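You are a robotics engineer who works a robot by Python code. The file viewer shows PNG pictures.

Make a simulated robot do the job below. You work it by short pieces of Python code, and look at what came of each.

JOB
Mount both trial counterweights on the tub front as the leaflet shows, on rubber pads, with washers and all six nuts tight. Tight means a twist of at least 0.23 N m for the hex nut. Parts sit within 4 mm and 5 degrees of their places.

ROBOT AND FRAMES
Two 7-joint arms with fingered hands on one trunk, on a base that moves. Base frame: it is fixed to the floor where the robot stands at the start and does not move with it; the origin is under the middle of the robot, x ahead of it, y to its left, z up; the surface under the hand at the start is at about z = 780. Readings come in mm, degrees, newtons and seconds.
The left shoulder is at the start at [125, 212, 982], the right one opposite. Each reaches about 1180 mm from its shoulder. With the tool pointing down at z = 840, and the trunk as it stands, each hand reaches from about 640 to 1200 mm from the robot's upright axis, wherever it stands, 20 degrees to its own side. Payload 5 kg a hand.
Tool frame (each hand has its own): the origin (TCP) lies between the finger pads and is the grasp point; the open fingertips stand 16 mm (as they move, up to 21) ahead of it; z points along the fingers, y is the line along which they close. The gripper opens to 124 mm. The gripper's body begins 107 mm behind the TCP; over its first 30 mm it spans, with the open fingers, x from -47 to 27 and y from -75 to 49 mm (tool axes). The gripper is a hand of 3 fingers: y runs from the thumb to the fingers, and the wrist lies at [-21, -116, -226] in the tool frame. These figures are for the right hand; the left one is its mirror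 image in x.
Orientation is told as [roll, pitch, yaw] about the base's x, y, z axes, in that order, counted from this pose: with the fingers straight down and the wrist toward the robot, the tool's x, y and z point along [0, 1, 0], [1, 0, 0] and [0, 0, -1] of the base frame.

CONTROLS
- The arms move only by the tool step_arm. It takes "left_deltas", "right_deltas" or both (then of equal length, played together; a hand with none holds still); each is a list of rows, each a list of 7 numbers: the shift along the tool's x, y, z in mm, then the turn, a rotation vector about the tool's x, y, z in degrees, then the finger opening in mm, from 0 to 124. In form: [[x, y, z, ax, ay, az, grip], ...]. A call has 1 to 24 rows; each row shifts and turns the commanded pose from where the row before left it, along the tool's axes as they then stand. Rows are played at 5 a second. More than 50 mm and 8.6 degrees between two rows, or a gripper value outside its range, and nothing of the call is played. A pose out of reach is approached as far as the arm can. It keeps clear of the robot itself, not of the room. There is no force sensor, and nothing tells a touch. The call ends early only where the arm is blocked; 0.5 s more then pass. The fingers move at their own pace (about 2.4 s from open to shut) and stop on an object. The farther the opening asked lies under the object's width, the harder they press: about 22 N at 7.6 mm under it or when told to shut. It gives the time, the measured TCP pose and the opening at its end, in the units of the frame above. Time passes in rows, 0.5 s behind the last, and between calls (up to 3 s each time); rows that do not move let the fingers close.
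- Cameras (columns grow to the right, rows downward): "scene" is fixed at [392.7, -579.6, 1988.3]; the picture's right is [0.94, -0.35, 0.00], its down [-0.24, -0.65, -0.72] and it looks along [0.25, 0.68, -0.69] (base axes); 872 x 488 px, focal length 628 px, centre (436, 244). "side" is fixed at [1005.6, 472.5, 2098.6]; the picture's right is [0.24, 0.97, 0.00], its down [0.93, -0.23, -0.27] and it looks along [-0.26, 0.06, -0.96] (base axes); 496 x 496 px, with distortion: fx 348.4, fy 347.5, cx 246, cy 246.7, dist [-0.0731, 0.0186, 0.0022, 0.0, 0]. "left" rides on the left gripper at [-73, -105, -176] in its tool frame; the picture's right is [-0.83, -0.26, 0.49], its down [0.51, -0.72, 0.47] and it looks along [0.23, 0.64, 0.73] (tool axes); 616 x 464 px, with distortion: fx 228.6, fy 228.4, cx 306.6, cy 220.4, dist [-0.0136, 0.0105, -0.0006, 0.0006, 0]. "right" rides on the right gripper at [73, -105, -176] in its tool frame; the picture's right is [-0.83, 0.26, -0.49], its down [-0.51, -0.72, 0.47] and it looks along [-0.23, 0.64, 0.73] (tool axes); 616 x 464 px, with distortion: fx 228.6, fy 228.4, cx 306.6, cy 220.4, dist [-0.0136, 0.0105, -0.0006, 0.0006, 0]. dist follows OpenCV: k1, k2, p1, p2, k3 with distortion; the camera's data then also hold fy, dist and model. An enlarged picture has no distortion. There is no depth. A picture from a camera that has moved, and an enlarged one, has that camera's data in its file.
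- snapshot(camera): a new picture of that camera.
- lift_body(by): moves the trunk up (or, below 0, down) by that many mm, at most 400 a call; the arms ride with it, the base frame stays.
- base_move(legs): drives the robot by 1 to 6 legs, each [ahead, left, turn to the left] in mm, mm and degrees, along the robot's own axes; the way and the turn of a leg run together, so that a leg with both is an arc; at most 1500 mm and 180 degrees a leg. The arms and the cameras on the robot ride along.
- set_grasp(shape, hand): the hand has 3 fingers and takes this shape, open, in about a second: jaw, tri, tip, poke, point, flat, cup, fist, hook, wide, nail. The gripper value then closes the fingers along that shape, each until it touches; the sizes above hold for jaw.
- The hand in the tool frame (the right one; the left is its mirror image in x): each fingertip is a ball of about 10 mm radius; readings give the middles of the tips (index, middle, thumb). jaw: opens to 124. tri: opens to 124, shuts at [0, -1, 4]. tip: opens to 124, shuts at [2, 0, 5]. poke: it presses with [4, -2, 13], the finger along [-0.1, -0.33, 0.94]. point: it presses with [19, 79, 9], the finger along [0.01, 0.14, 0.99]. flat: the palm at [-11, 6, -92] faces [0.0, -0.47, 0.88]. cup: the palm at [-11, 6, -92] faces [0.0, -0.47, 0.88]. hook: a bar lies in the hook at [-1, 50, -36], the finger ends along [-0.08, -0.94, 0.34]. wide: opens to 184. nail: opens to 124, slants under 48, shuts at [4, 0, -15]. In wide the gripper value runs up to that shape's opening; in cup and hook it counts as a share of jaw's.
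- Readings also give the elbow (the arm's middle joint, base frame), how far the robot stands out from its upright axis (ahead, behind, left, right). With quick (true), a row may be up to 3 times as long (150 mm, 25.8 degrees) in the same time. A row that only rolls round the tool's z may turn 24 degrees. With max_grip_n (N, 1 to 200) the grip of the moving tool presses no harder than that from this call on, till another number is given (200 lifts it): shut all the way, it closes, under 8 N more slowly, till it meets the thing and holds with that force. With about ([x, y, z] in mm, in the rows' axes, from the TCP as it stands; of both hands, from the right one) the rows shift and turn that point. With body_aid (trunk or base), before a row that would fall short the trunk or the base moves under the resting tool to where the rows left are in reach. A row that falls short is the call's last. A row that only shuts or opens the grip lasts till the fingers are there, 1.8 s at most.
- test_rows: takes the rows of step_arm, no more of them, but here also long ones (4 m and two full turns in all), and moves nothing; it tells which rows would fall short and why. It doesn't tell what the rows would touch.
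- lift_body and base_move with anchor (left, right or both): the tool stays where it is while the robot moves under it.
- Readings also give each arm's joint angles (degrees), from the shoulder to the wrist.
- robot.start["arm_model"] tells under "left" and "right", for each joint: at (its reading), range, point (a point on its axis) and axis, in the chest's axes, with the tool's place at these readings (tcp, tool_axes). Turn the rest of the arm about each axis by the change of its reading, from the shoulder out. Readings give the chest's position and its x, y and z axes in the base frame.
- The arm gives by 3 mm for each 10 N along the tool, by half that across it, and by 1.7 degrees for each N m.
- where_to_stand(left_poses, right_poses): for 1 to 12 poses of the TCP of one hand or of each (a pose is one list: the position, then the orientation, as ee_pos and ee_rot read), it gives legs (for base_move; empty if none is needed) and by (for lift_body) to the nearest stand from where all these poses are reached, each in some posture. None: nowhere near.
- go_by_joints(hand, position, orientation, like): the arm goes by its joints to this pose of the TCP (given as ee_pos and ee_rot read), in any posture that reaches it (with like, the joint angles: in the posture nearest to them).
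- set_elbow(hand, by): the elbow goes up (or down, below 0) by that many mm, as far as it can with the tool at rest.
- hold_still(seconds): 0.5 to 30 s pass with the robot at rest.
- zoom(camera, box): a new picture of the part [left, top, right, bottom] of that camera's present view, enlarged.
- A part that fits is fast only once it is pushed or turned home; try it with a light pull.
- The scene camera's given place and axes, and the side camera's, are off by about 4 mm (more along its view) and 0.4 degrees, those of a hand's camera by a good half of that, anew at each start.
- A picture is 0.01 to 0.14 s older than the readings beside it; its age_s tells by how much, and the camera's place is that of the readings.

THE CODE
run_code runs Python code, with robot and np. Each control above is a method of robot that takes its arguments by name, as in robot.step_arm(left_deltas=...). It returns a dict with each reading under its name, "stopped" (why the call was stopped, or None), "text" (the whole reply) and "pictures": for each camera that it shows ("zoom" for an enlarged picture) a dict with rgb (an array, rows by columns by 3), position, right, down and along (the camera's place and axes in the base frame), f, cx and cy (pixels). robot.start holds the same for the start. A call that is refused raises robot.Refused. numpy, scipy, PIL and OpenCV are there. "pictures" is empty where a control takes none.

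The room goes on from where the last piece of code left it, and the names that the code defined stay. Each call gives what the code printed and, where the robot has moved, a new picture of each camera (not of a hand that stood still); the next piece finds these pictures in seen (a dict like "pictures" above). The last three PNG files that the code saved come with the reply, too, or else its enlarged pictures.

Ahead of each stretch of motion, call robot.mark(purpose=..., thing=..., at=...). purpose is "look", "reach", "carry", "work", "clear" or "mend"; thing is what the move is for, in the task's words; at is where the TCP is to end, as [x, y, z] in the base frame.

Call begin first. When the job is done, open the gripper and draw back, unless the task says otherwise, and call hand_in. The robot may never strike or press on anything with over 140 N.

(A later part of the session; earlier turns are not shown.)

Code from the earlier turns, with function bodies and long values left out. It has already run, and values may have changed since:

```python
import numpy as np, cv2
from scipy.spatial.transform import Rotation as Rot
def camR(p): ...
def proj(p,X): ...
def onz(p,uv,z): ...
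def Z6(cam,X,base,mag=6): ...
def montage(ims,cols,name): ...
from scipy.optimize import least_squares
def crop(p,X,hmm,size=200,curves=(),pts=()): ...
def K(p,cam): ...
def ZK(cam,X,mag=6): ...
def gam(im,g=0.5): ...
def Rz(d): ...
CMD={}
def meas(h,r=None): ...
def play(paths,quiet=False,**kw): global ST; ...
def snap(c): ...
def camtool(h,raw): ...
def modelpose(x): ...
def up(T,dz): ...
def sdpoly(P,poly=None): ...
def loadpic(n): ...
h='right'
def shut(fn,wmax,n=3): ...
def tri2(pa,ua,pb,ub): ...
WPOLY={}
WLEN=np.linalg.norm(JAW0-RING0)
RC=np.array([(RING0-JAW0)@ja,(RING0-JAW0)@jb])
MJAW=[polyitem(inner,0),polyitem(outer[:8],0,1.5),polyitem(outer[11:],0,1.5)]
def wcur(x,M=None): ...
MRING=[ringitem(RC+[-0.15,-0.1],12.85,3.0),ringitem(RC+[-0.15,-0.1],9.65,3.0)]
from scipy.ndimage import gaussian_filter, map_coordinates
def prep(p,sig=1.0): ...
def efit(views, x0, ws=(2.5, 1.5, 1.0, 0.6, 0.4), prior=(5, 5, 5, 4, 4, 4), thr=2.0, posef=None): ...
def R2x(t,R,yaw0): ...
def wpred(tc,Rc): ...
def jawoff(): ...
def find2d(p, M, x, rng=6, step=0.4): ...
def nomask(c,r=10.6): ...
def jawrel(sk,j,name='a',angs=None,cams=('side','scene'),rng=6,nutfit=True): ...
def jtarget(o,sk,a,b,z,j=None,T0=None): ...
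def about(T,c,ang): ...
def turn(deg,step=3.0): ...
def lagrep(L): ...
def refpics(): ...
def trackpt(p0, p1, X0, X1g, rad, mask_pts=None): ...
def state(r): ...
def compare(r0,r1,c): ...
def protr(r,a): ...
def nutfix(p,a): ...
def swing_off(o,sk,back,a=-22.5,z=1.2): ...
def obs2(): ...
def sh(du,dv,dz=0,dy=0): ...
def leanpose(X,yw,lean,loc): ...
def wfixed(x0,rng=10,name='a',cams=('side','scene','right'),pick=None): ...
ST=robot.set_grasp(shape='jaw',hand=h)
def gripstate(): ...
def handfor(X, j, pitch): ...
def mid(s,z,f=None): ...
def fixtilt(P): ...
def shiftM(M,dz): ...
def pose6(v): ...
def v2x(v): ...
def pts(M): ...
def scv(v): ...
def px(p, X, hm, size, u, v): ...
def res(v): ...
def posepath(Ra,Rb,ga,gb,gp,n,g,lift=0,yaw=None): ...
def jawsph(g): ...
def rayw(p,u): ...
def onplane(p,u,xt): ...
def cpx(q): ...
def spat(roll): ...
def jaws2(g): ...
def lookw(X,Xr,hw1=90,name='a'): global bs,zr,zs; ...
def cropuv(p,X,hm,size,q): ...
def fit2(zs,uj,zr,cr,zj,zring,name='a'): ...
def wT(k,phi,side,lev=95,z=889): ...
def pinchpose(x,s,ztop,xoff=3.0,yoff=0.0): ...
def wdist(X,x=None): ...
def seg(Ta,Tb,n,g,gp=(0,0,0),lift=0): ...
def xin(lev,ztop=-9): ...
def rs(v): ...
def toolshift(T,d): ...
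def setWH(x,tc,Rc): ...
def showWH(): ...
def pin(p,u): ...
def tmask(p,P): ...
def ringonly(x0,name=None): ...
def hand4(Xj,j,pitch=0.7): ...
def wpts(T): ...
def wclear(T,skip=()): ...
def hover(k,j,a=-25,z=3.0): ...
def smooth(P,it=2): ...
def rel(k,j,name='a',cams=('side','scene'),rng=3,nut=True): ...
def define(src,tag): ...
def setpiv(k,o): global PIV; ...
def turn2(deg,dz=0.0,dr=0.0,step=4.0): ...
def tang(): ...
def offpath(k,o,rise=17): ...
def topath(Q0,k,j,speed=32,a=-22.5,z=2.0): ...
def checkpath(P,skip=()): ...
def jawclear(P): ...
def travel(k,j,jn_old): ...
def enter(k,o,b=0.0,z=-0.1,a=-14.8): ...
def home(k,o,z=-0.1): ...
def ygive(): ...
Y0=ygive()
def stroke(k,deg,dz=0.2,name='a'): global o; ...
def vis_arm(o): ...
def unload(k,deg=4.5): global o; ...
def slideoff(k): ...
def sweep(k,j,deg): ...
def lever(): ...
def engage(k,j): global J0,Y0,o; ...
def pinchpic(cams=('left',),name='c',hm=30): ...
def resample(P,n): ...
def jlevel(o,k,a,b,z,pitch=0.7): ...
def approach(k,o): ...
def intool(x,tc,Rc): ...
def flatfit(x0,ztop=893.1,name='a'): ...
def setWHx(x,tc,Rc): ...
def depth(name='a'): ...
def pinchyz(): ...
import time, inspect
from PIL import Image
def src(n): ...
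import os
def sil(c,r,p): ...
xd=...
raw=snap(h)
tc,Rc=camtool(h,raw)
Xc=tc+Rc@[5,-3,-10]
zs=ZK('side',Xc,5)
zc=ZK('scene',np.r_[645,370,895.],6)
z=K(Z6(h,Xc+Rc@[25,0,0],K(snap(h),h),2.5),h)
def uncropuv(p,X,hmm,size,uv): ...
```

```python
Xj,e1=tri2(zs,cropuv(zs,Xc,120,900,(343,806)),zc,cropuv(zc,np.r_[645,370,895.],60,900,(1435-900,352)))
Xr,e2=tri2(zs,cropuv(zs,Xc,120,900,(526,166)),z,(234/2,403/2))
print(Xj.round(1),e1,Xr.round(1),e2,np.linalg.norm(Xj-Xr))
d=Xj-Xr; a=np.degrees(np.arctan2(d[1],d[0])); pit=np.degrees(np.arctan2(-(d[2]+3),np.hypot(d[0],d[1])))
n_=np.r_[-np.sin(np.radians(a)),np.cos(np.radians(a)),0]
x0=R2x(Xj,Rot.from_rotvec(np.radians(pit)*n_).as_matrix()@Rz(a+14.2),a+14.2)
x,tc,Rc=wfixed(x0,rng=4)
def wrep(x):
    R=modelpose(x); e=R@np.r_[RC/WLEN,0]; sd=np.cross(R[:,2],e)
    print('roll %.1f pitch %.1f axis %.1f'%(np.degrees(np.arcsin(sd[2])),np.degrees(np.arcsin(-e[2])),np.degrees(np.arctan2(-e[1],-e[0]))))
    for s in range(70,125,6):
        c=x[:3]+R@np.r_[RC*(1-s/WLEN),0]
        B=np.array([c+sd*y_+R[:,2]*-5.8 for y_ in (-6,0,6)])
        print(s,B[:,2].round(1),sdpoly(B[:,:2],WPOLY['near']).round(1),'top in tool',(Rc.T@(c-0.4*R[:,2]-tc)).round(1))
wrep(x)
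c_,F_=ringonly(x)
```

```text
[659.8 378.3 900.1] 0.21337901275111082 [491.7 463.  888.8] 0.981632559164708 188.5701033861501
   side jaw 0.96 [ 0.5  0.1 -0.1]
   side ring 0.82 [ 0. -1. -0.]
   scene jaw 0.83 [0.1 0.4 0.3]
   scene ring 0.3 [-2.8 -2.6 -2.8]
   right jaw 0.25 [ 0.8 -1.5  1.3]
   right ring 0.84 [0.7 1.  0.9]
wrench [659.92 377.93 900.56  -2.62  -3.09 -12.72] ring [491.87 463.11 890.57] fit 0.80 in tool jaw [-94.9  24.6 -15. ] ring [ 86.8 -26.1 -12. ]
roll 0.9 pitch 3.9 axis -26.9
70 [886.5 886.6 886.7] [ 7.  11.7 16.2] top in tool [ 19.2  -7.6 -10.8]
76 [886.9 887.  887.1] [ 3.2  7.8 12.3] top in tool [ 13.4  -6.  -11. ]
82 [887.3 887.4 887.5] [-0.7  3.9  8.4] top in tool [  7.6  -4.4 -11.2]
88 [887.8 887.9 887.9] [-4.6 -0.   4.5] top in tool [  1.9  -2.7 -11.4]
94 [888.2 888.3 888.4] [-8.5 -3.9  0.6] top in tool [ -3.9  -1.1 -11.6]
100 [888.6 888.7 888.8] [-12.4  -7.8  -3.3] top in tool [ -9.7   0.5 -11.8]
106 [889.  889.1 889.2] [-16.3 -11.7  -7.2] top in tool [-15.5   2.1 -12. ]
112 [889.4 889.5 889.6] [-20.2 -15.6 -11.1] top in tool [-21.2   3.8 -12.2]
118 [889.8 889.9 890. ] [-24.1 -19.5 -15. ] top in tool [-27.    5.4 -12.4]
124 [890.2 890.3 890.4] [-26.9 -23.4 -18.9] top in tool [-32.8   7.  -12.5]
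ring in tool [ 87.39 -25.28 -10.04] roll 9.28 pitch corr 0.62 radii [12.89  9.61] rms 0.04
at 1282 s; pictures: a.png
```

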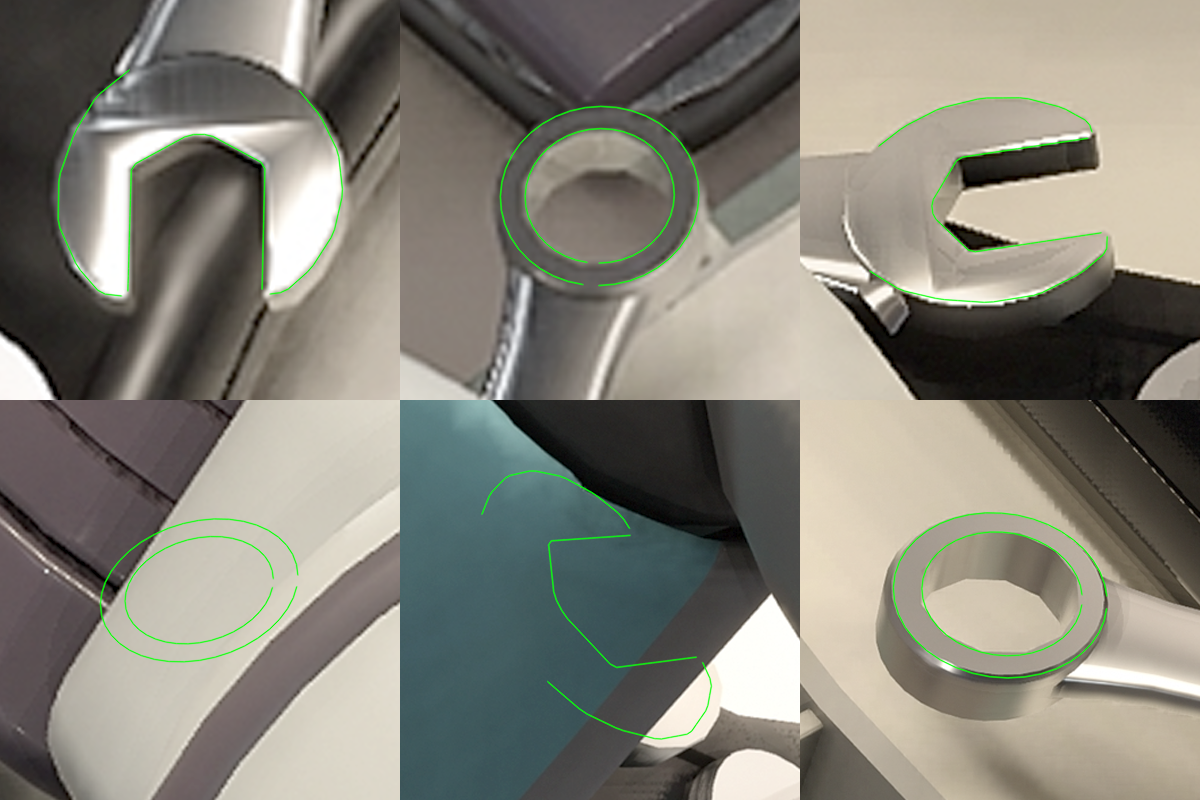

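```python
XW=x.copy()
raw=snap(h); tc,Rc=camtool(h,raw); Xc=tc+Rc@[5,-5,-10]
bl=K(snap('left'),'left'); print('left cam',np.round(bl['position']),proj(bl,Xc))
try: pinchpic(hm=60)
except Exception as e: print(e)
z=K(Z6(h,Xc,K(snap(h),h),6),h)
tips=np.array(ST[h+'_fingertips'])
Rw=modelpose(XW); e=Rw@np.r_[RC/WLEN,0]; n=Rw[:,2]; sd=np.cross(n,e)
cur=[sil(tc+Rc@tips[0],9.3,z),sil(tc+Rc@tips[2],10.5,z)]
for y_,z_ in ((7,-0.4),(-7,-0.4),(7,-6.2),(-7,-6.2)):
    cur.append(np.array([XW[:3]+e*s+sd*y_+n*z_ for s in np.linspace(70,135,10)]))
Image.fromarray(gam(crop(z,Xc,28,1200,cur)[0],0.6)).save('a.png')
Image.fromarray(gam(crop(z,Xc,18,1200,[])[0],0.6)).save('b.png')
```

```text
left cam [ 191.  896. 1198.] [[21674.04 -6063.47]]
max() iterable argument is empty
at 1282 s; pictures: a.png, b.png
```

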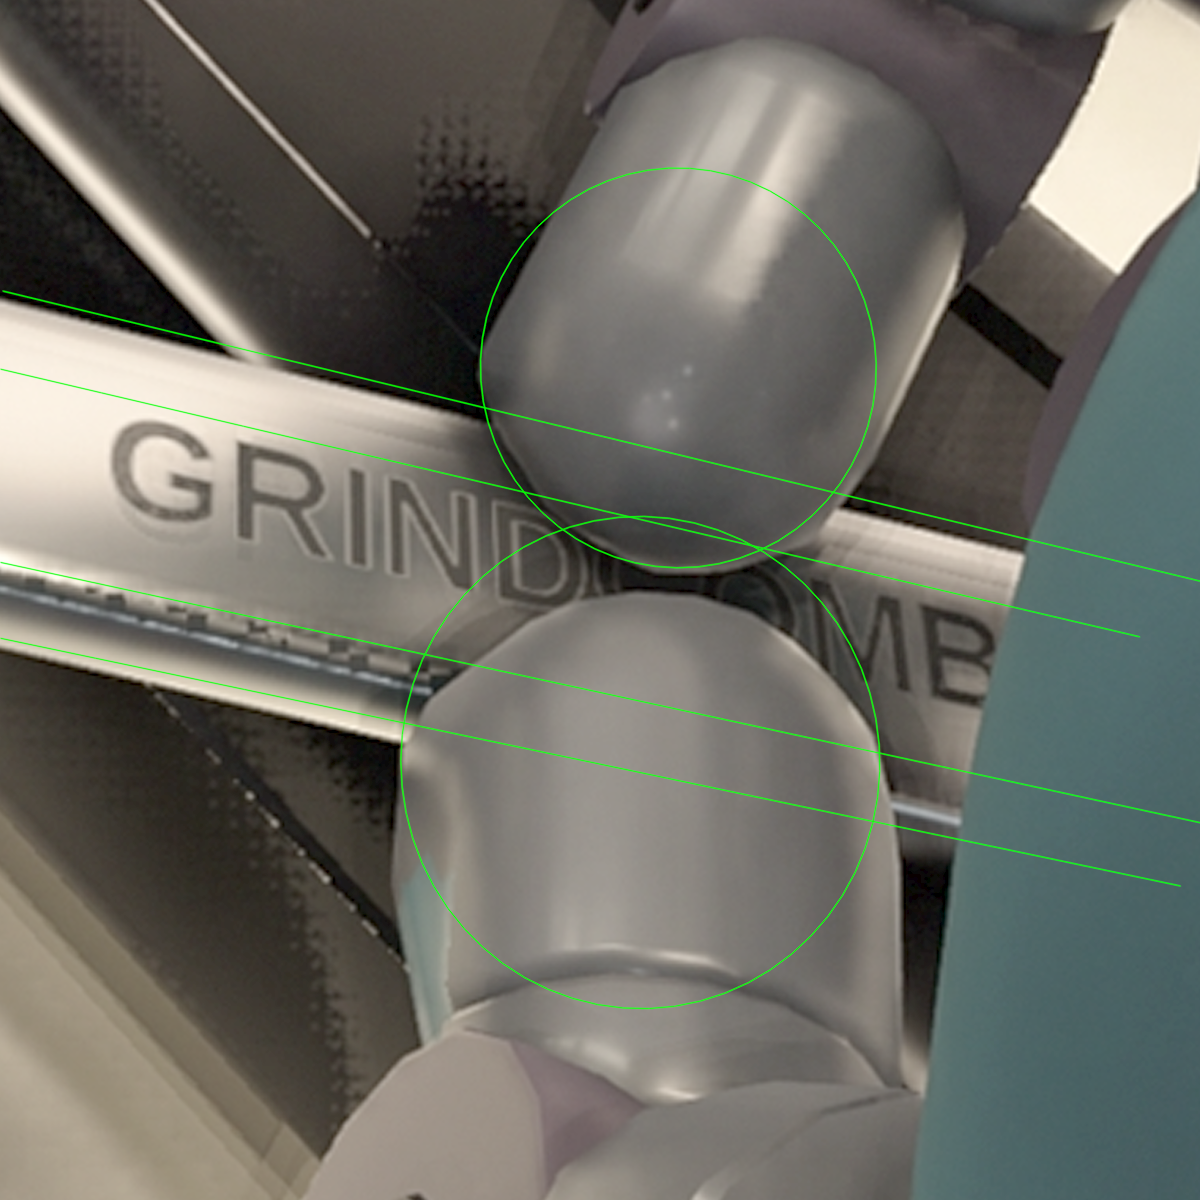

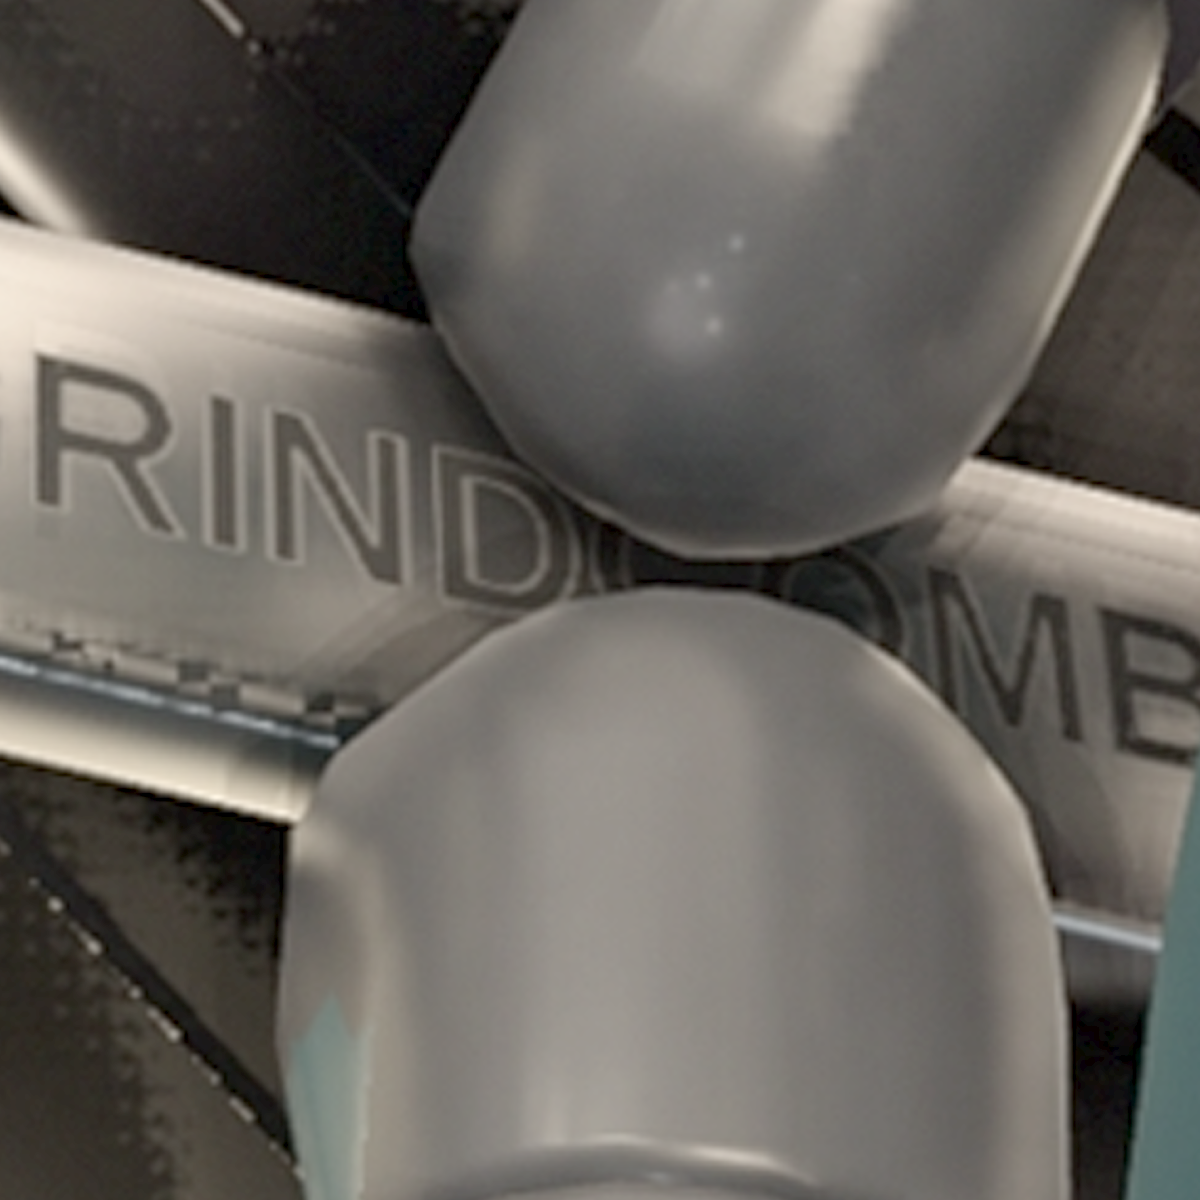

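```python
setWH(XW,tc,Rc); c0_,F0_=ringonly(XW)
T0=CMD[h][:6].copy(); robot.mark(purpose='mend',thing='wrench',at=[float(v) for v in up(T0,6)[:3].round(0)])
play({h:np.array([np.r_[up(T0,d),0] for d in (0,1.5,3,4.5,6)])})
raw=snap(h); tc,Rc=camtool(h,raw); x0=wpred(tc,Rc)
x,tc,Rc=wfixed(x0,rng=10); wrep(x); ringonly(x)
Xc=tc+Rc@[5,-5,-10]; z=K(Z6(h,Xc,K(snap(h),h),5),h)
Image.fromarray(gam(crop(z,Xc,35,1000,[])[0],0.6)).save('b.png')
```

```text
ring in tool [ 87.39 -25.27 -10.01] roll 9.29 pitch corr 0.60 radii [12.89  9.61] rms 0.04
t 1283.5 right at [576.1  423.   887.3    6.61  -6.11  47.89] err [ 0.39 -1.48  2.33 -0.06 -0.07  0.07] grip 0.0 tips [[6.6, 2.6, -16.8], [-12.1, -2.9, -70.0], [1.9, -12.2, -17.1]] q [92.6, 67.0, -99.1, 139.8, 19.2, -54.6, 69.5] elbow [526.2, -130.8, 1197.6]
   side jaw 0.41 [ 2.3  9.5 -1.4]
   side ring 0.4 [-7.5  7.8  3.1]
   scene jaw 0.33 [-7.9  5.3  2.7]
   scene ring 0.4 [-10.6  -6.2  -6.9]
   right jaw 0.31 [  2.3 -10.    3.8]
   right ring 0.2 [-2.4  8.1  3.7]
wrench [659.87 376.69 904.59  -2.86  -3.28 -12.73] ring [491.87 461.87 893.7 ] fit 0.00 in tool jaw [-94.9  24.6 -15. ] ring [ 86.8 -26.1 -12. ]
roll 1.1 pitch 4.2 axis -26.9
70 [890.  890.1 890.2] [ 7.5 12.2 16.7] top in tool [ 19.2  -7.6 -10.8]
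76 [890.4 890.5 890.6] [ 3.7  8.3 12.8] top in tool [ 13.4  -6.  -11. ]
82 [890.8 891.  891.1] [-0.2  4.4  8.9] top in tool [  7.6  -4.4 -11.2]
88 [891.3 891.4 891.5] [-4.1  0.5  5. ] top in tool [  1.9  -2.7 -11.4]
94 [891.7 891.8 892. ] [-8.  -3.4  1.1] top in tool [ -3.9  -1.1 -11.6]
100 [892.2 892.3 892.4] [-11.9  -7.3  -2.8] top in tool [ -9.7   0.5 -11.8]
106 [892.6 892.7 892.8] [-15.8 -11.2  -6.7] top in tool [-15.5   2.1 -12. ]
112 [893.1 893.2 893.3] [-19.7 -15.1 -10.6] top in tool [-21.2   3.8 -12.2]
118 [893.5 893.6 893.7] [-23.6 -19.  -14.5] top in tool [-27.    5.4 -12.4]
124 [893.9 894.  894.2] [-27.5 -22.9 -18.4] top in tool [-32.8   7.  -12.5]
ring in tool [ 89.21 -26.33 -23.31] roll 14.76 pitch corr -5.02 radii [12.77  9.73] rms 0.14
at 1284 s; pictures: scene, right, side, a.png, b.png
```

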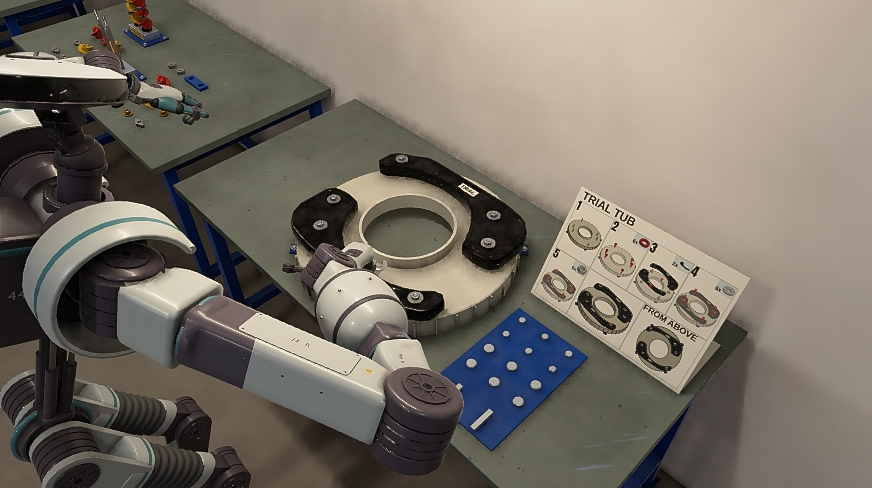

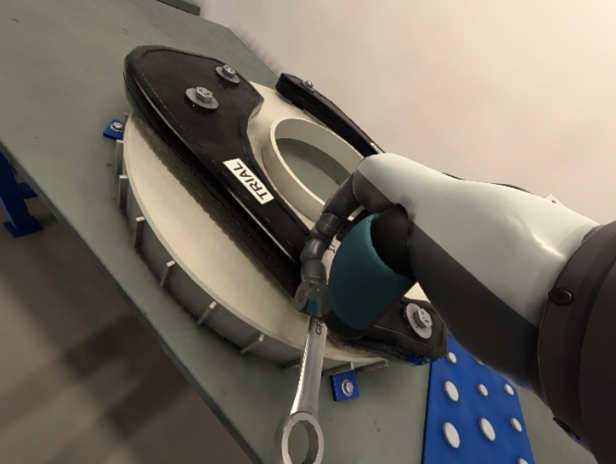

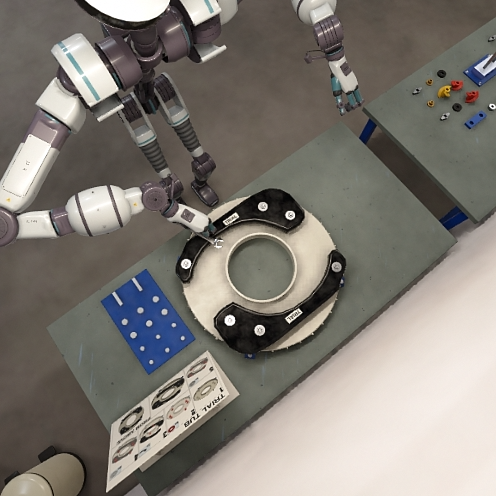

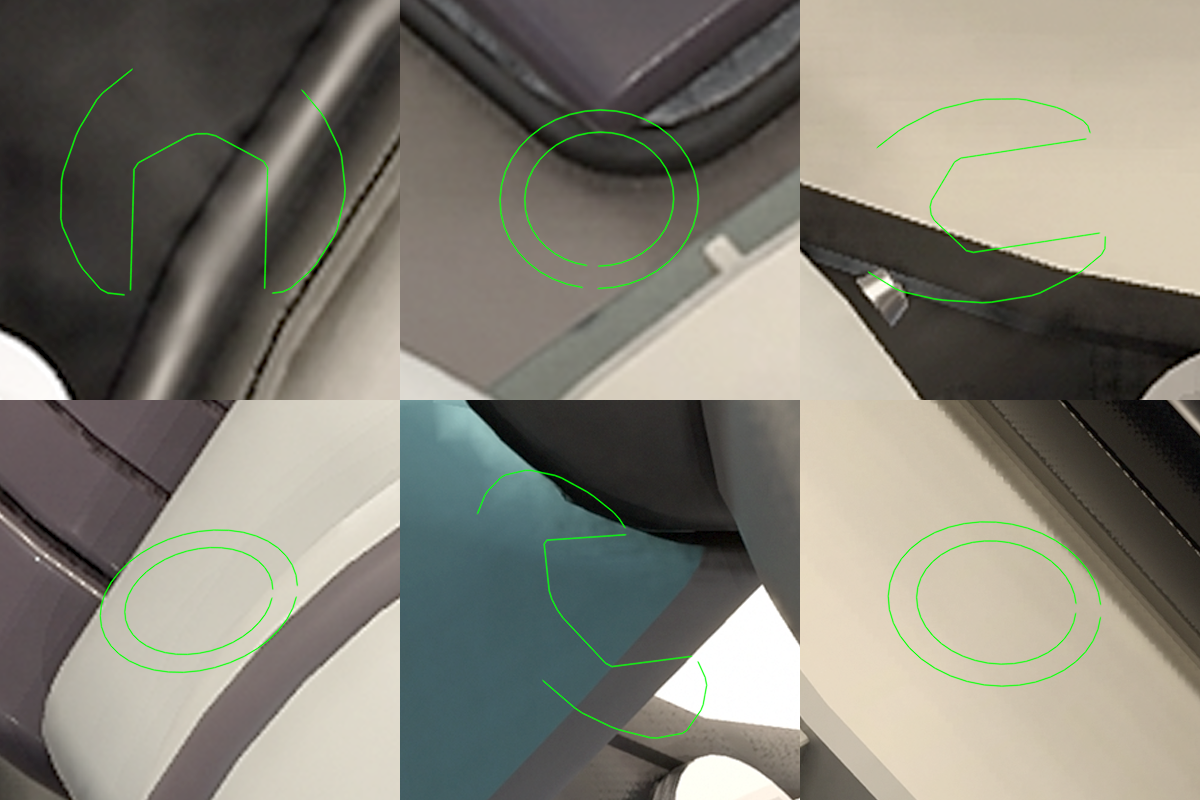

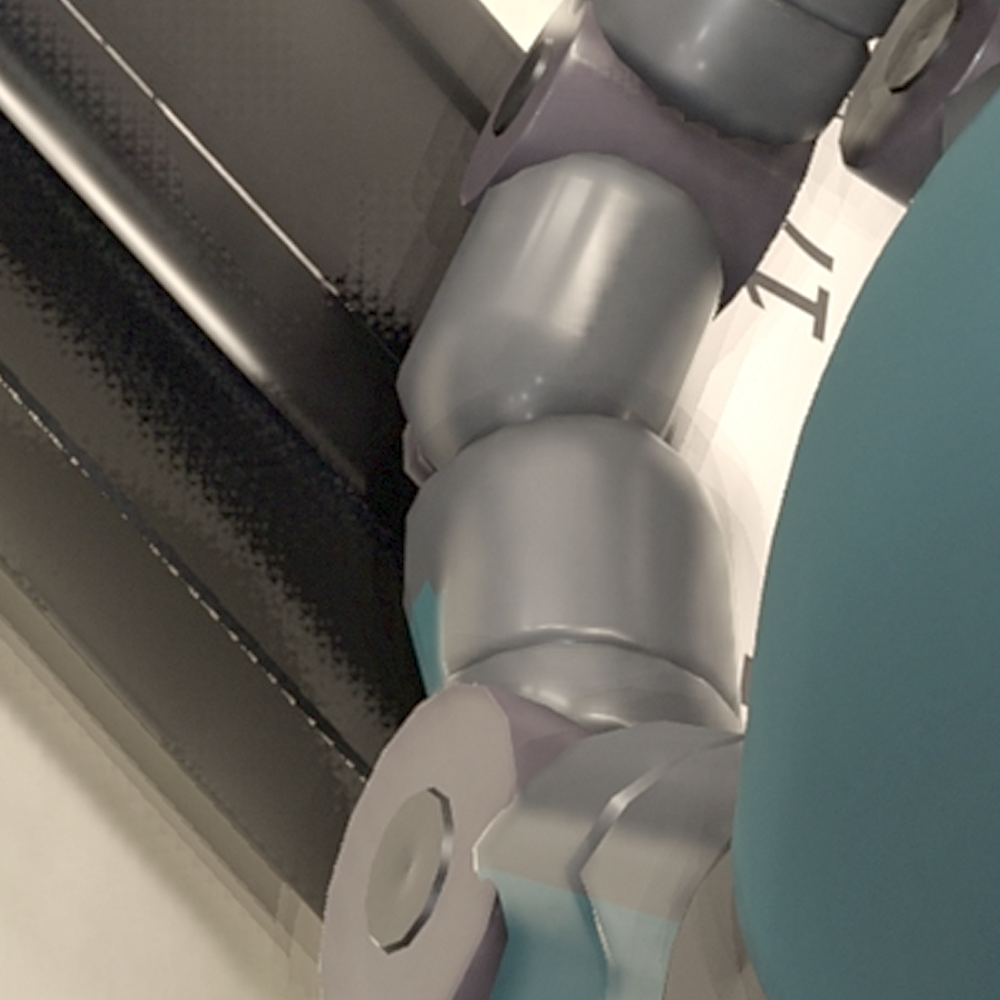

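```python
raw=snap(h); tc,Rc=camtool(h,raw); Xc=np.r_[610,440,890.]
zs=ZK('side',Xc,5); zc=ZK('scene',Xc,6)
OUT=[np.c_[np.vstack([WPOLY['near'],WPOLY['near'][:1]]),np.full(len(WPOLY['near'])+1,886.7)]]
montage([gam(crop(zs,Xc,120,900,OUT)[0],0.6),gam(crop(zc,Xc,80,900,[])[0],0.7)],2,'a')
zr=K(robot.zoom(camera=h,box=[220,344,380,464])['pictures']['zoom'],h)
Image.fromarray(gam(zr['rgb'],0.7)).save('b.png'); print(zr['rgb'].shape)
```

```text
(462, 616, 3)
at 1284 s; pictures: a.png, b.png
```

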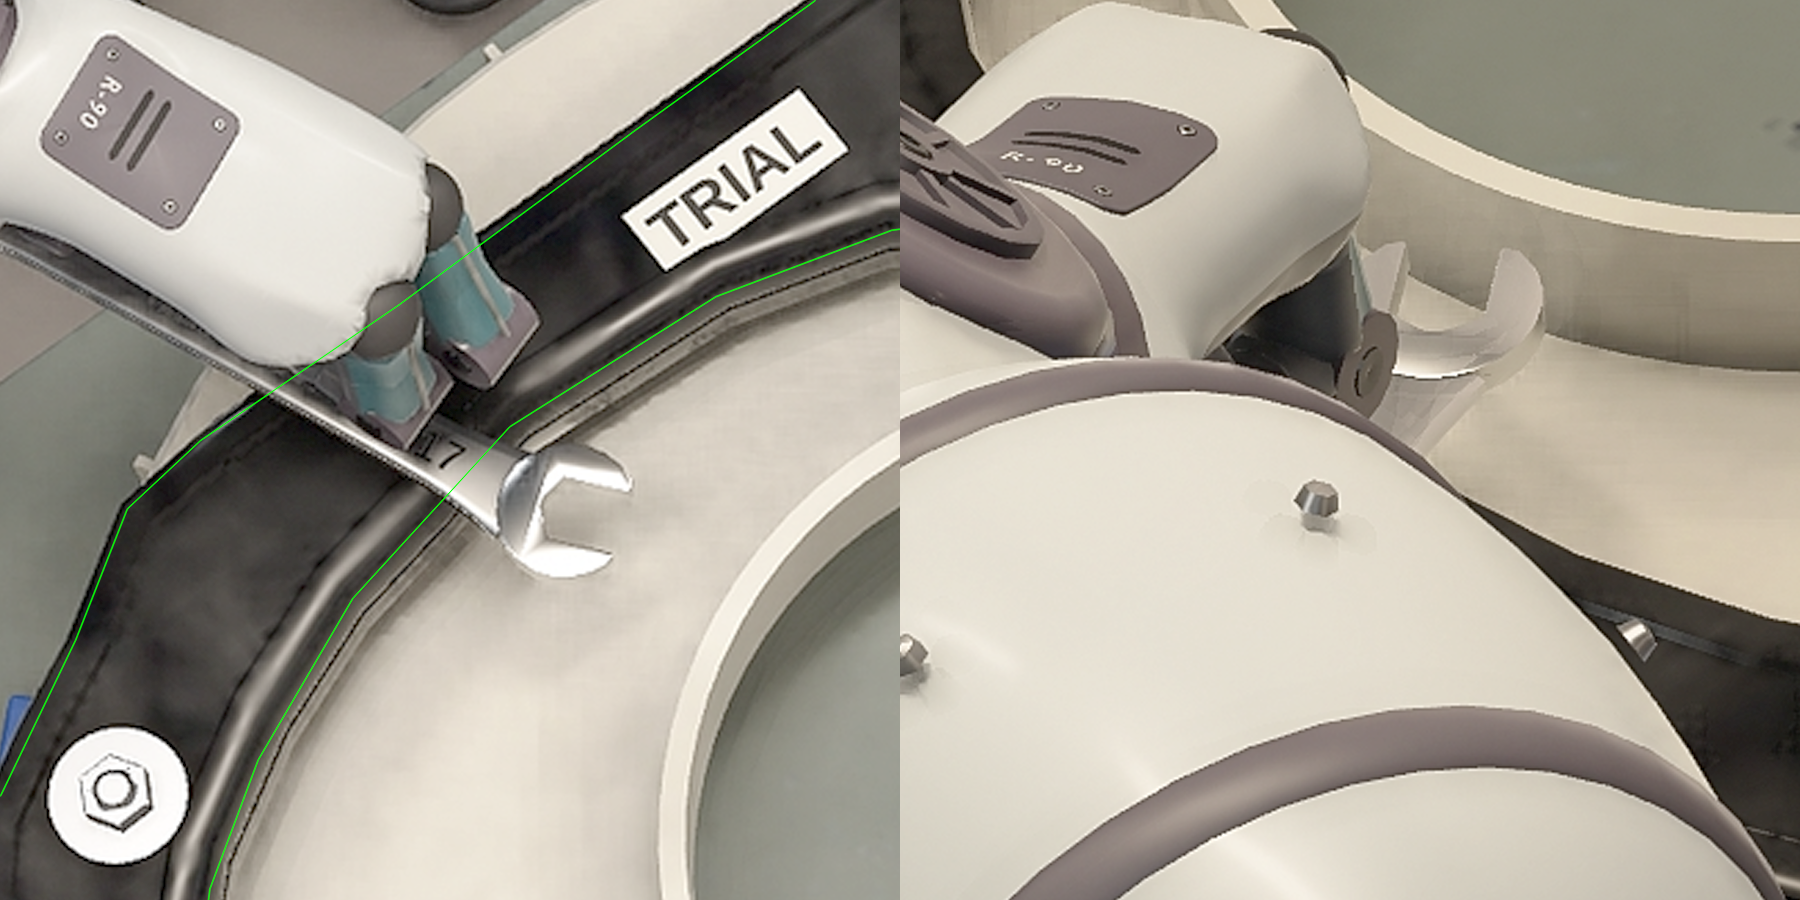

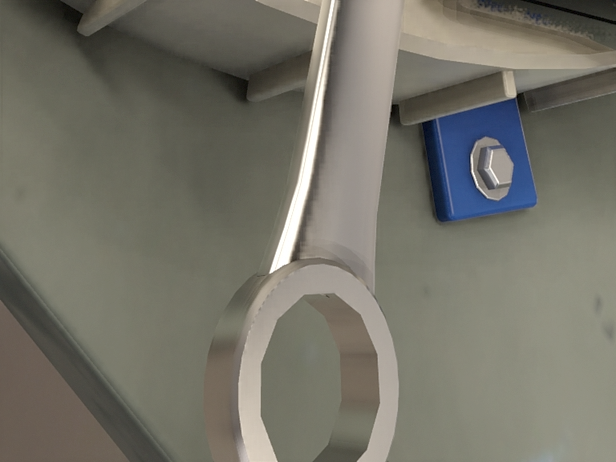

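```python
Xj,e1=tri2(zs,cropuv(zs,Xc,120,900,(578,517)),zc,cropuv(zc,Xc,80,900,(1450-900,300)))
print(Xj.round(1),e1)
rr=rayw(zr,(319,385)); 
f=least_squares(lambda f:np.linalg.norm(zr['position']+f[0]*rr-Xj)-WLEN,[190.]).x[0]; Xr=zr['position']+f*rr; print(Xr.round(1),f)
Xr2=onz(zr,(319,385),895)[0]; print(Xr2.round(1),np.linalg.norm(Xr2-Xj))
def x_from(Xj,Xr,roll=0):
    d=Xj-Xr; a=np.degrees(np.arctan2(d[1],d[0])); pit=np.degrees(np.arctan2(-(d[2]+3),np.hypot(d[0],d[1])))
    n_=np.r_[-np.sin(np.radians(a)),np.cos(np.radians(a)),0]
    return R2x(Xj,Rot.from_rotvec(np.radians(roll)*d/np.linalg.norm(d)).as_matrix()@Rot.from_rotvec(np.radians(pit)*n_).as_matrix()@Rz(a+14.2),a+14.2)
zs6=ZK('side',Xj,6); zc6=ZK('scene',Xj,6)
best=[]
for roll in (-15,-8,0,8,15):
  for XR in (Xr,Xr2):
    x0=x_from(Xj,XR,roll)
    x,fr,info=efit([(zs6,MJAW,0.3,None),(zc6,MJAW,0.3,None),(zr,MRING,0.2,None)],x0,ws=(2.5,2.0,1.5,1,0.7,0.5),prior=(3,3,3,8,8,3)); best.append((fr,x)); print(roll,round(fr,2),x.round(1))
x=max(best,key=lambda b:b[0])[1]; wrep(x)
Xr=x[:3]+modelpose(x)@np.r_[RC,3]; print(Xr.round(1))
montage([gam(crop(zs6,x[:3],30,550,wcur(x))[0],0.7),gam(crop(zc6,x[:3],30,550,wcur(x))[0],0.7),gam(crop(zr,Xr,30,550,wcur(x))[0],0.7)],3,'a')
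```

```text
[637.  468.8 890.8] 0.594959069326115
[516.1 322.4 877.7] 191.580228805542
[507.3 328.1 895. ] 191.43424702205246
-15 0.79 [635.6 467.2 893.7  -0.3  -2.   61.9]
-15 0.79 [635.6 467.2 893.7  -0.3  -2.   61.9]
-8 0.79 [635.6 467.2 893.7  -0.3  -2.   61.9]
-8 0.79 [635.6 467.2 893.7  -0.3  -2.   61.9]
0 0.79 [635.6 467.2 893.7  -0.3  -1.9  61.9]
0 0.8 [635.6 467.2 893.7  -0.3  -2.   61.9]
8 0.79 [635.6 467.2 893.7  -0.3  -1.9  61.9]
8 0.79 [635.6 467.2 893.7  -0.3  -1.9  61.9]
15 0.53 [636.3 467.7 894.6  13.6  11.1  63.1]
15 0.8 [635.6 467.2 893.6  -0.4  -2.1  62. ]
roll 1.7 pitch 1.1 axis 47.8
70 [885.4 885.6 885.8] [32.7 30.2 27.6] top in tool [-16.1 -44.5 -12.2]
76 [885.6 885.7 885.9] [27.3 24.8 22.2] top in tool [-16.1 -38.5 -11.4]
82 [885.7 885.8 886. ] [21.9 19.3 16.8] top in tool [-16.1 -32.6 -10.5]
88 [885.8 886.  886.1] [16.5 13.9 11.4] top in tool [-16.1 -26.6  -9.7]
94 [885.9 886.1 886.2] [11.   8.5  5.9] top in tool [-16.1 -20.7  -8.9]
100 [886.  886.2 886.4] [5.6 3.1 0.5] top in tool [-16.1 -14.8  -8.1]
106 [886.1 886.3 886.5] [ 0.2 -2.4 -4.9] top in tool [-16.1  -8.8  -7.2]
112 [886.2 886.4 886.6] [ -5.2  -7.8 -10.3] top in tool [-16.1  -2.9  -6.4]
118 [886.4 886.5 886.7] [-10.6 -13.2 -15.8] top in tool [-16.1   3.1  -5.6]
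124 [886.5 886.6 886.8] [-16.1 -18.6 -21.2] top in tool [-16.1   9.   -4.7]
[508.7 327.6 893.1]
at 1284 s; pictures: a.png
```

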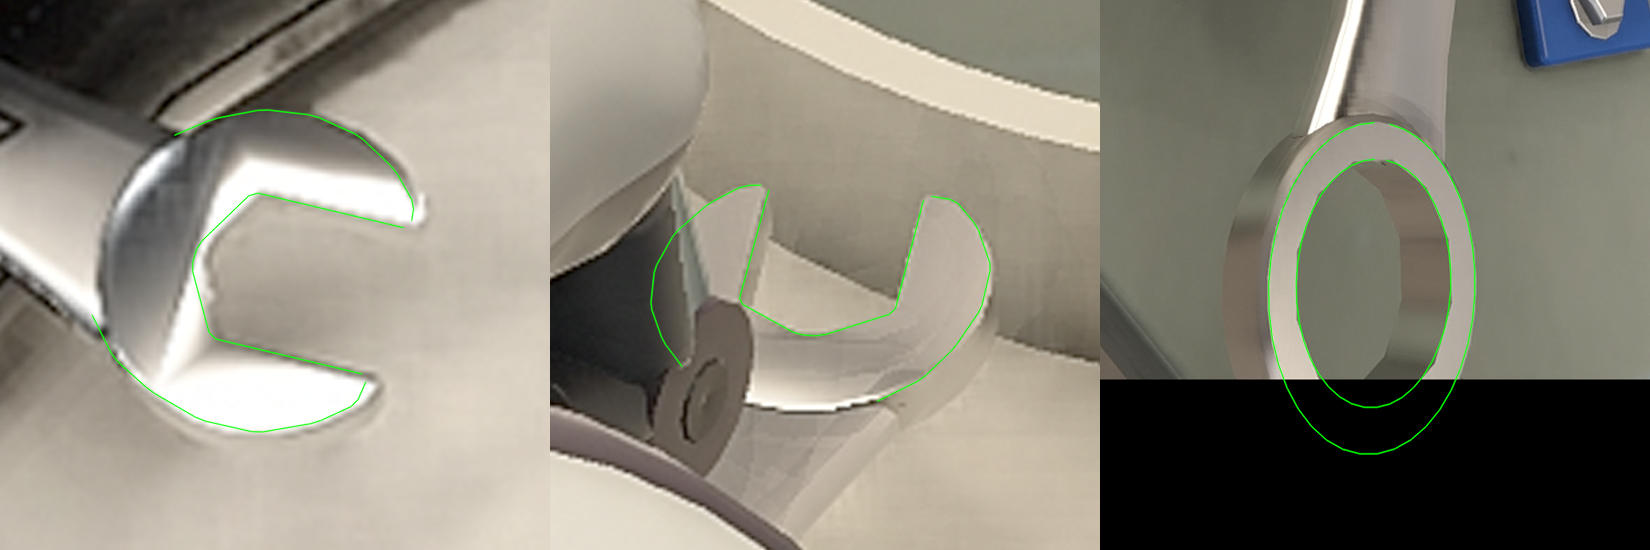

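```python
XW=x.copy()
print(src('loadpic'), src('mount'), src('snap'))
import json
print(open('pics/3960_zoom.json').read() if os.path.exists('pics/3960_zoom.json') else None)
fs=sorted([f for f in os.listdir('pics') if f.endswith('.json')],key=lambda f:int(f.split('_')[0]))
print(len(fs),fs[-3:])
print([f[:-5] for f in fs if 3940<=int(f.split('_')[0])<=4010])
print(open('printed.txt').read()[-600:])
```

```text
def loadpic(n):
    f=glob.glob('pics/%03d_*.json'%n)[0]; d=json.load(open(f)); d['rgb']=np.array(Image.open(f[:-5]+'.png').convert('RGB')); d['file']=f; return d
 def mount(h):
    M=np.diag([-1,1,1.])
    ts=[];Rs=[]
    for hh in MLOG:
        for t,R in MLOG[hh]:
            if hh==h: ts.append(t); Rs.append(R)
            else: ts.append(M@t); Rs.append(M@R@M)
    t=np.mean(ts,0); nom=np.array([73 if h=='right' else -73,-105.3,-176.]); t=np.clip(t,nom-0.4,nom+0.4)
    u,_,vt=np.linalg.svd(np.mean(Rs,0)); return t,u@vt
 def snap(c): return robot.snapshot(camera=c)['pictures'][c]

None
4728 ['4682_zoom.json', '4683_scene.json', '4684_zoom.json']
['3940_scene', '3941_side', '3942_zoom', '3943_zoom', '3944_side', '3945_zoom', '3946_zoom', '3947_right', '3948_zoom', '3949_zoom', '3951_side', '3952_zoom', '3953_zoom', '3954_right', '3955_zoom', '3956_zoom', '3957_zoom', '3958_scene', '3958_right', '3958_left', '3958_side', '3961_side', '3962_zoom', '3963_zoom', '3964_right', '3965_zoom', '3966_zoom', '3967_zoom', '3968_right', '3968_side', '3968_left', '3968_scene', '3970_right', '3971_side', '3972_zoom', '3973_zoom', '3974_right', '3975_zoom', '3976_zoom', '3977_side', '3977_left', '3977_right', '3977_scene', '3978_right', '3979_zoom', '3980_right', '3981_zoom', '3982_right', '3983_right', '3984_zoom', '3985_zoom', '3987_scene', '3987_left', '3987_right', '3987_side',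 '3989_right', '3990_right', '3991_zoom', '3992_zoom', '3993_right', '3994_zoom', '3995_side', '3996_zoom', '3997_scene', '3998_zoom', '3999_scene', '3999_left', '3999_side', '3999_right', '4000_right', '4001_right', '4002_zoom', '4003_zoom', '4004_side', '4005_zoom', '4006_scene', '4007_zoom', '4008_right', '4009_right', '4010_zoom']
at 1284 s; pictures: none, as the robot has not moved
```

```python
def npd(d):
    for k in ('position','right','down','along'): d[k]=np.array(d[k],float)
    return d
def ringfit(p,tc,Rc,c0,F0,rng=6):
    x0=R2x(tc+Rc@c0-(Rc@F0)@np.r_[RC,3],Rc@F0,0); g=prep(p,1.0); X=tc+Rc@c0
    D,s=find2d(p,MRING,x0,rng,0.4); R0_=modelpose(x0); e=R0_@np.r_[RC/WLEN,0]; n=R0_[:,2]; sd=np.cross(n,e)
    v=np.r_[X+D,0,0,12.85,9.65]; t=np.linspace(0,2*np.pi,90,endpoint=False)
    def fr(v): return Rot.from_rotvec(np.radians(v[3])*e+np.radians(v[4])*sd).as_matrix()@np.c_[e,sd,n]
    for w in (1.2,1.0,0.6,0.4):
        F=fr(v); N=np.c_[np.cos(t),np.sin(t),0*t]@F.T; obs=[]
        for i in (5,6):
            s_=np.linspace(-w,w,41); Q=v[:3]+N[:,None]*(v[i]+s_)[None,:,None]; u=proj(p,Q.reshape(-1,3)); val=map_coordinates(g,[u[:,1]-0.5,u[:,0]-0.5],order=1).reshape(len(t),-1)
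            gr=np.abs(np.gradient(val,axis=1)); k=gr.argmax(1); ok=(k>0)&(k<40)&(gr.max(1)>0.25*np.median(gr.max(1))); obs.append((u.reshape(len(t),41,2)[np.arange(len(t)),k][ok],i))
        rays=[(np.array([rayw(p,a) for a in u]),i) for u,i in obs]
        def rs(v):
            nn=fr(v)[:,2]; out=[]
            for d,i in rays:
                Xp=p['position']+d*(((v[:3]-p['position'])@nn)/(d@nn))[:,None]; out.append((np.linalg.norm(Xp-v[:3],axis=1)-v[i])/0.1)
            return np.concatenate(out+[[(v[5]+v[6]-22.5)/0.01,v[4]/3]])
        v=least_squares(rs,v,loss='cauchy').x
    F=Rc.T@fr(v); return Rc.T@(v[:3]-tc),F,0.1*np.median(np.abs(rs(v))),s
Fn=np.diag([1,-1,-1.])@Rz(-np.degrees(np.arctan2(RC[1],RC[0])))
lastraw=None; rowsR=[]
t_=time.time()
for f in fs:
    n=int(f.split('_')[0])
    if not 3975<=n<=4445: continue
    d=npd(json.load(open('pics/'+f)))
    if f.endswith('right.json'): lastraw=d; continue
    if not f.endswith('zoom.json') or lastraw is None or np.linalg.norm(d['position']-lastraw['position'])>3: continue
    tc_,Rc_=camtool(h,lastraw); v=Rc_.T@d['along']; c=Rc_.T@(d['position']-tc_); hit=c+v*(-10-c[2])/v[2]
    if abs(hit[0]-88)<14 and abs(hit[1]+3)<14: rowsR.append((n,f,tc_,Rc_))
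print(len(rowsR),[r[0] for r in rowsR]); print(json.load(open('pics/'+rowsR[0][1])))
```

```text
0 []
Traceback (most recent call last):
  File "code472", line 33, in <module>
    print(len(rowsR),[r[0] for r in rowsR]); print(json.load(open('pics/'+rowsR[0][1])))
                                                                          ~~~~~^^^
IndexError: list index out of range
at 1284 s; pictures: none, as the robot has not moved
```

```python
for f in ('3990_right.json','3991_zoom.json','3992_zoom.json','3994_zoom.json'):
    print(f,open('pics/'+f).read()[:700])
print(camR(snap(h)))
for n in (3991,3992,3994):
    d=npd(loadpic(n)); lr=npd(loadpic(3990)); tc_,Rc_=camtool(h,lr)
    for uv in ((308,232),):
        v=Rc_.T@rayw(d,uv); c=Rc_.T@(d['position']-tc_); print(n,(c+v*(-10-c[2])/v[2]).round(1))
```

```text
3990_right.json {"position": [807.5, 386.2, 1076.3], "right": [0.7404, 0.5031, 0.4456], "down": [0.6703, -0.6014, -0.4348], "along": [0.0492, 0.6207, -0.7825], "f": 228.6, "cx": 306.6, "cy": 220.4, "fy": 228.4, "dist": [-0.0136, 0.0105, -0.0006, 0.0006, 0], "model": "radial", "age_s": 0.126}
3991_zoom.json {"position": [807.5, 386.2, 1076.3], "right": [0.7404, 0.5031, 0.4456], "down": [0.6703, -0.6014, -0.4348], "along": [0.0492, 0.6207, -0.7825], "f": 1355.0, "cx": -244.1, "cy": -305.4, "age_s": 0.126}
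3992_zoom.json {"position": [807.5, 386.2, 1076.3], "right": [0.7404, 0.5031, 0.4456], "down": [0.6703, -0.6014, -0.4348], "along": [0.0492, 0.6207, -0.7825], "f": 1229.9, "cx": 760.0, "cy": 249.5, "age_s": 0.126}
3994_zoom.json {"position": [807.5, 386.2, 1076.3], "right": [0.7404, 0.5031, 0.4456], "down": [0.6703, -0.6014, -0.4348], "along": [0.0492, 0.6207, -0.7825], "f": 1353.6, "cx": -299.8, "cy": -317.7, "age_s": 0.126}
[[ 0.74 -0.42  0.53]
 [-0.05 -0.81 -0.58]
 [ 0.67  0.4  -0.62]]
3991 [-105.8    1.4  -10. ]
3992 [ 87.2  -3.6 -10. ]
3994 [-119.1    4.8  -10. ]
at 1284 s; pictures: none, as the robot has not moved
```

```python
lastraw=None; rowsR=[]
for f in fs:
    n=int(f.split('_')[0])
    if not 3950<=n<=4445: continue
    d=npd(json.load(open('pics/'+f)))
    if f.endswith('right.json'): lastraw=d; continue
    if not f.endswith('zoom.json') or lastraw is None or np.linalg.norm(d['position']-lastraw['position'])>3: continue
    tc_,Rc_=camtool(h,lastraw); v=Rc_.T@rayw(d,(308,232)); c=Rc_.T@(d['position']-tc_); hit=c+v*(-10-c[2])/v[2]
    if abs(hit[0]-88)<14 and abs(hit[1]+3)<14 and d['f']>900: rowsR.append((n,f,tc_,Rc_,hit))
print(len(rowsR)); t_=time.time()
sel=rowsR[:5]+rowsR[5::3]
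for n,f,tc_,Rc_,hit in sel:
    p=K(npd(loadpic(n)),h)
    try:
        c,F,rms,s=ringfit(p,tc_,Rc_,hit,Fn)
        print(n,'ring',c.round(2),'roll %.1f'%np.degrees(np.arcsin(F[1,2])),'droop %.1f'%np.degrees(np.arcsin(-F[2,0])),'rms %.2f %.2f'%(rms,s),'hand z %.1f'%tc_[2], 'lean %.1f'%np.degrees(np.arcsin(Rc_[2,1])))
    except Exception as e: print(n,e)
    if time.time()-t_>100: break
```

```text
57
3956 ring [ 88.22   0.57 -11.69] roll -1.2 droop -0.1 rms 0.04 1.00 hand z 871.8 lean -0.0
3966 ring [ 87.62  -4.1  -11.87] roll -2.8 droop -0.2 rms 0.04 0.98 hand z 872.0 lean -0.1
3976 ring [ 87.53  -3.81 -10.27] roll -3.5 droop -1.0 rms 0.05 1.00 hand z 884.7 lean -0.2
3981 ring [ 87.53  -3.77 -10.21] roll -3.5 droop -0.9 rms 0.04 1.00 hand z 884.7 lean -0.2
3985 ring [ 87.55  -3.75 -10.17] roll -3.6 droop -1.0 rms 0.04 1.00 hand z 884.7 lean -0.2
3992 ring [87.64 -4.04 -9.52] roll -3.2 droop -0.9 rms 0.04 0.99 hand z 891.1 lean -4.1
4020 ring [87.7  -4.16 -9.14] roll -3.1 droop -1.1 rms 0.04 1.00 hand z 890.5 lean -4.0
4048 ring [87.94 -3.66 -9.88] roll -3.2 droop -0.6 rms 0.04 1.00 hand z 890.4 lean -4.1
4079 ring [ 88.41  -4.57 -10.26] roll -2.4 droop -0.4 rms 0.04 1.00 hand z 891.7 lean -3.6
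4108 ring [87.81 -8.42 -8.67] roll -2.2 droop -1.1 rms 0.04 0.97 hand z 891.4 lean -2.3
4137 ring [87.84 -8.16 -9.34] roll -2.0 droop -0.7 rms 0.04 0.92 hand z 891.3 lean -2.5
4167 ring [88.1  -9.2  -9.81] roll -1.6 droop -0.4 rms 0.04 0.99 hand z 893.2 lean -2.1
4195 ring [88.72 -5.02 -7.47] roll -2.1 droop -1.8 rms 0.04 0.99 hand z 890.7 lean -1.8
4224 ring [88.65 -5.35 -6.9 ] roll -2.0 droop -2.0 rms 0.04 0.99 hand z 889.9 lean -1.3
4260 ring [87.41 -7.62 -7.98] roll -1.1 droop -1.3 rms 0.04 0.98 hand z 892.8 lean -1.7
4287 ring [87.75 -4.35 -6.33] roll -3.4 droop -2.2 rms 0.04 0.97 hand z 890.7 lean -1.8
4311 ring [88.45 -3.29 -5.04] roll -5.9 droop -3.3 rms 0.08 0.75 hand z 895.4 lean -3.1
4328 ring [88.48 -3.2  -4.85] roll -6.1 droop -3.9 rms 0.05 0.69 hand z 890.8 lean -6.3
4358 ring [88.39 -3.29 -3.75] roll -5.3 droop -4.1 rms 0.04 0.91 hand z 890.3 lean -5.8
4388 matmul: Input operand 1 has a mismatch in its core dimension 0, with gufunc signature (n?,k),(k,m?)->(n?,m?) (size 3 is different from 0)
4412 matmul: Input operand 1 has a mismatch in its core dimension 0, with gufunc signature (n?,k),(k,m?)->(n?,m?) (size 3 is different from 0)
4433 matmul: Input operand 1 has a mismatch in its core dimension 0, with gufunc signature (n?,k),(k,m?)->(n?,m?) (size 3 is different from 0)
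4444 ring [ 88.28  -0.93 -11.19] roll -0.2 droop -0.0 rms 0.04 0.98 hand z 883.4 lean -0.2
at 1284 s; pictures: none, as the robot has not moved
```

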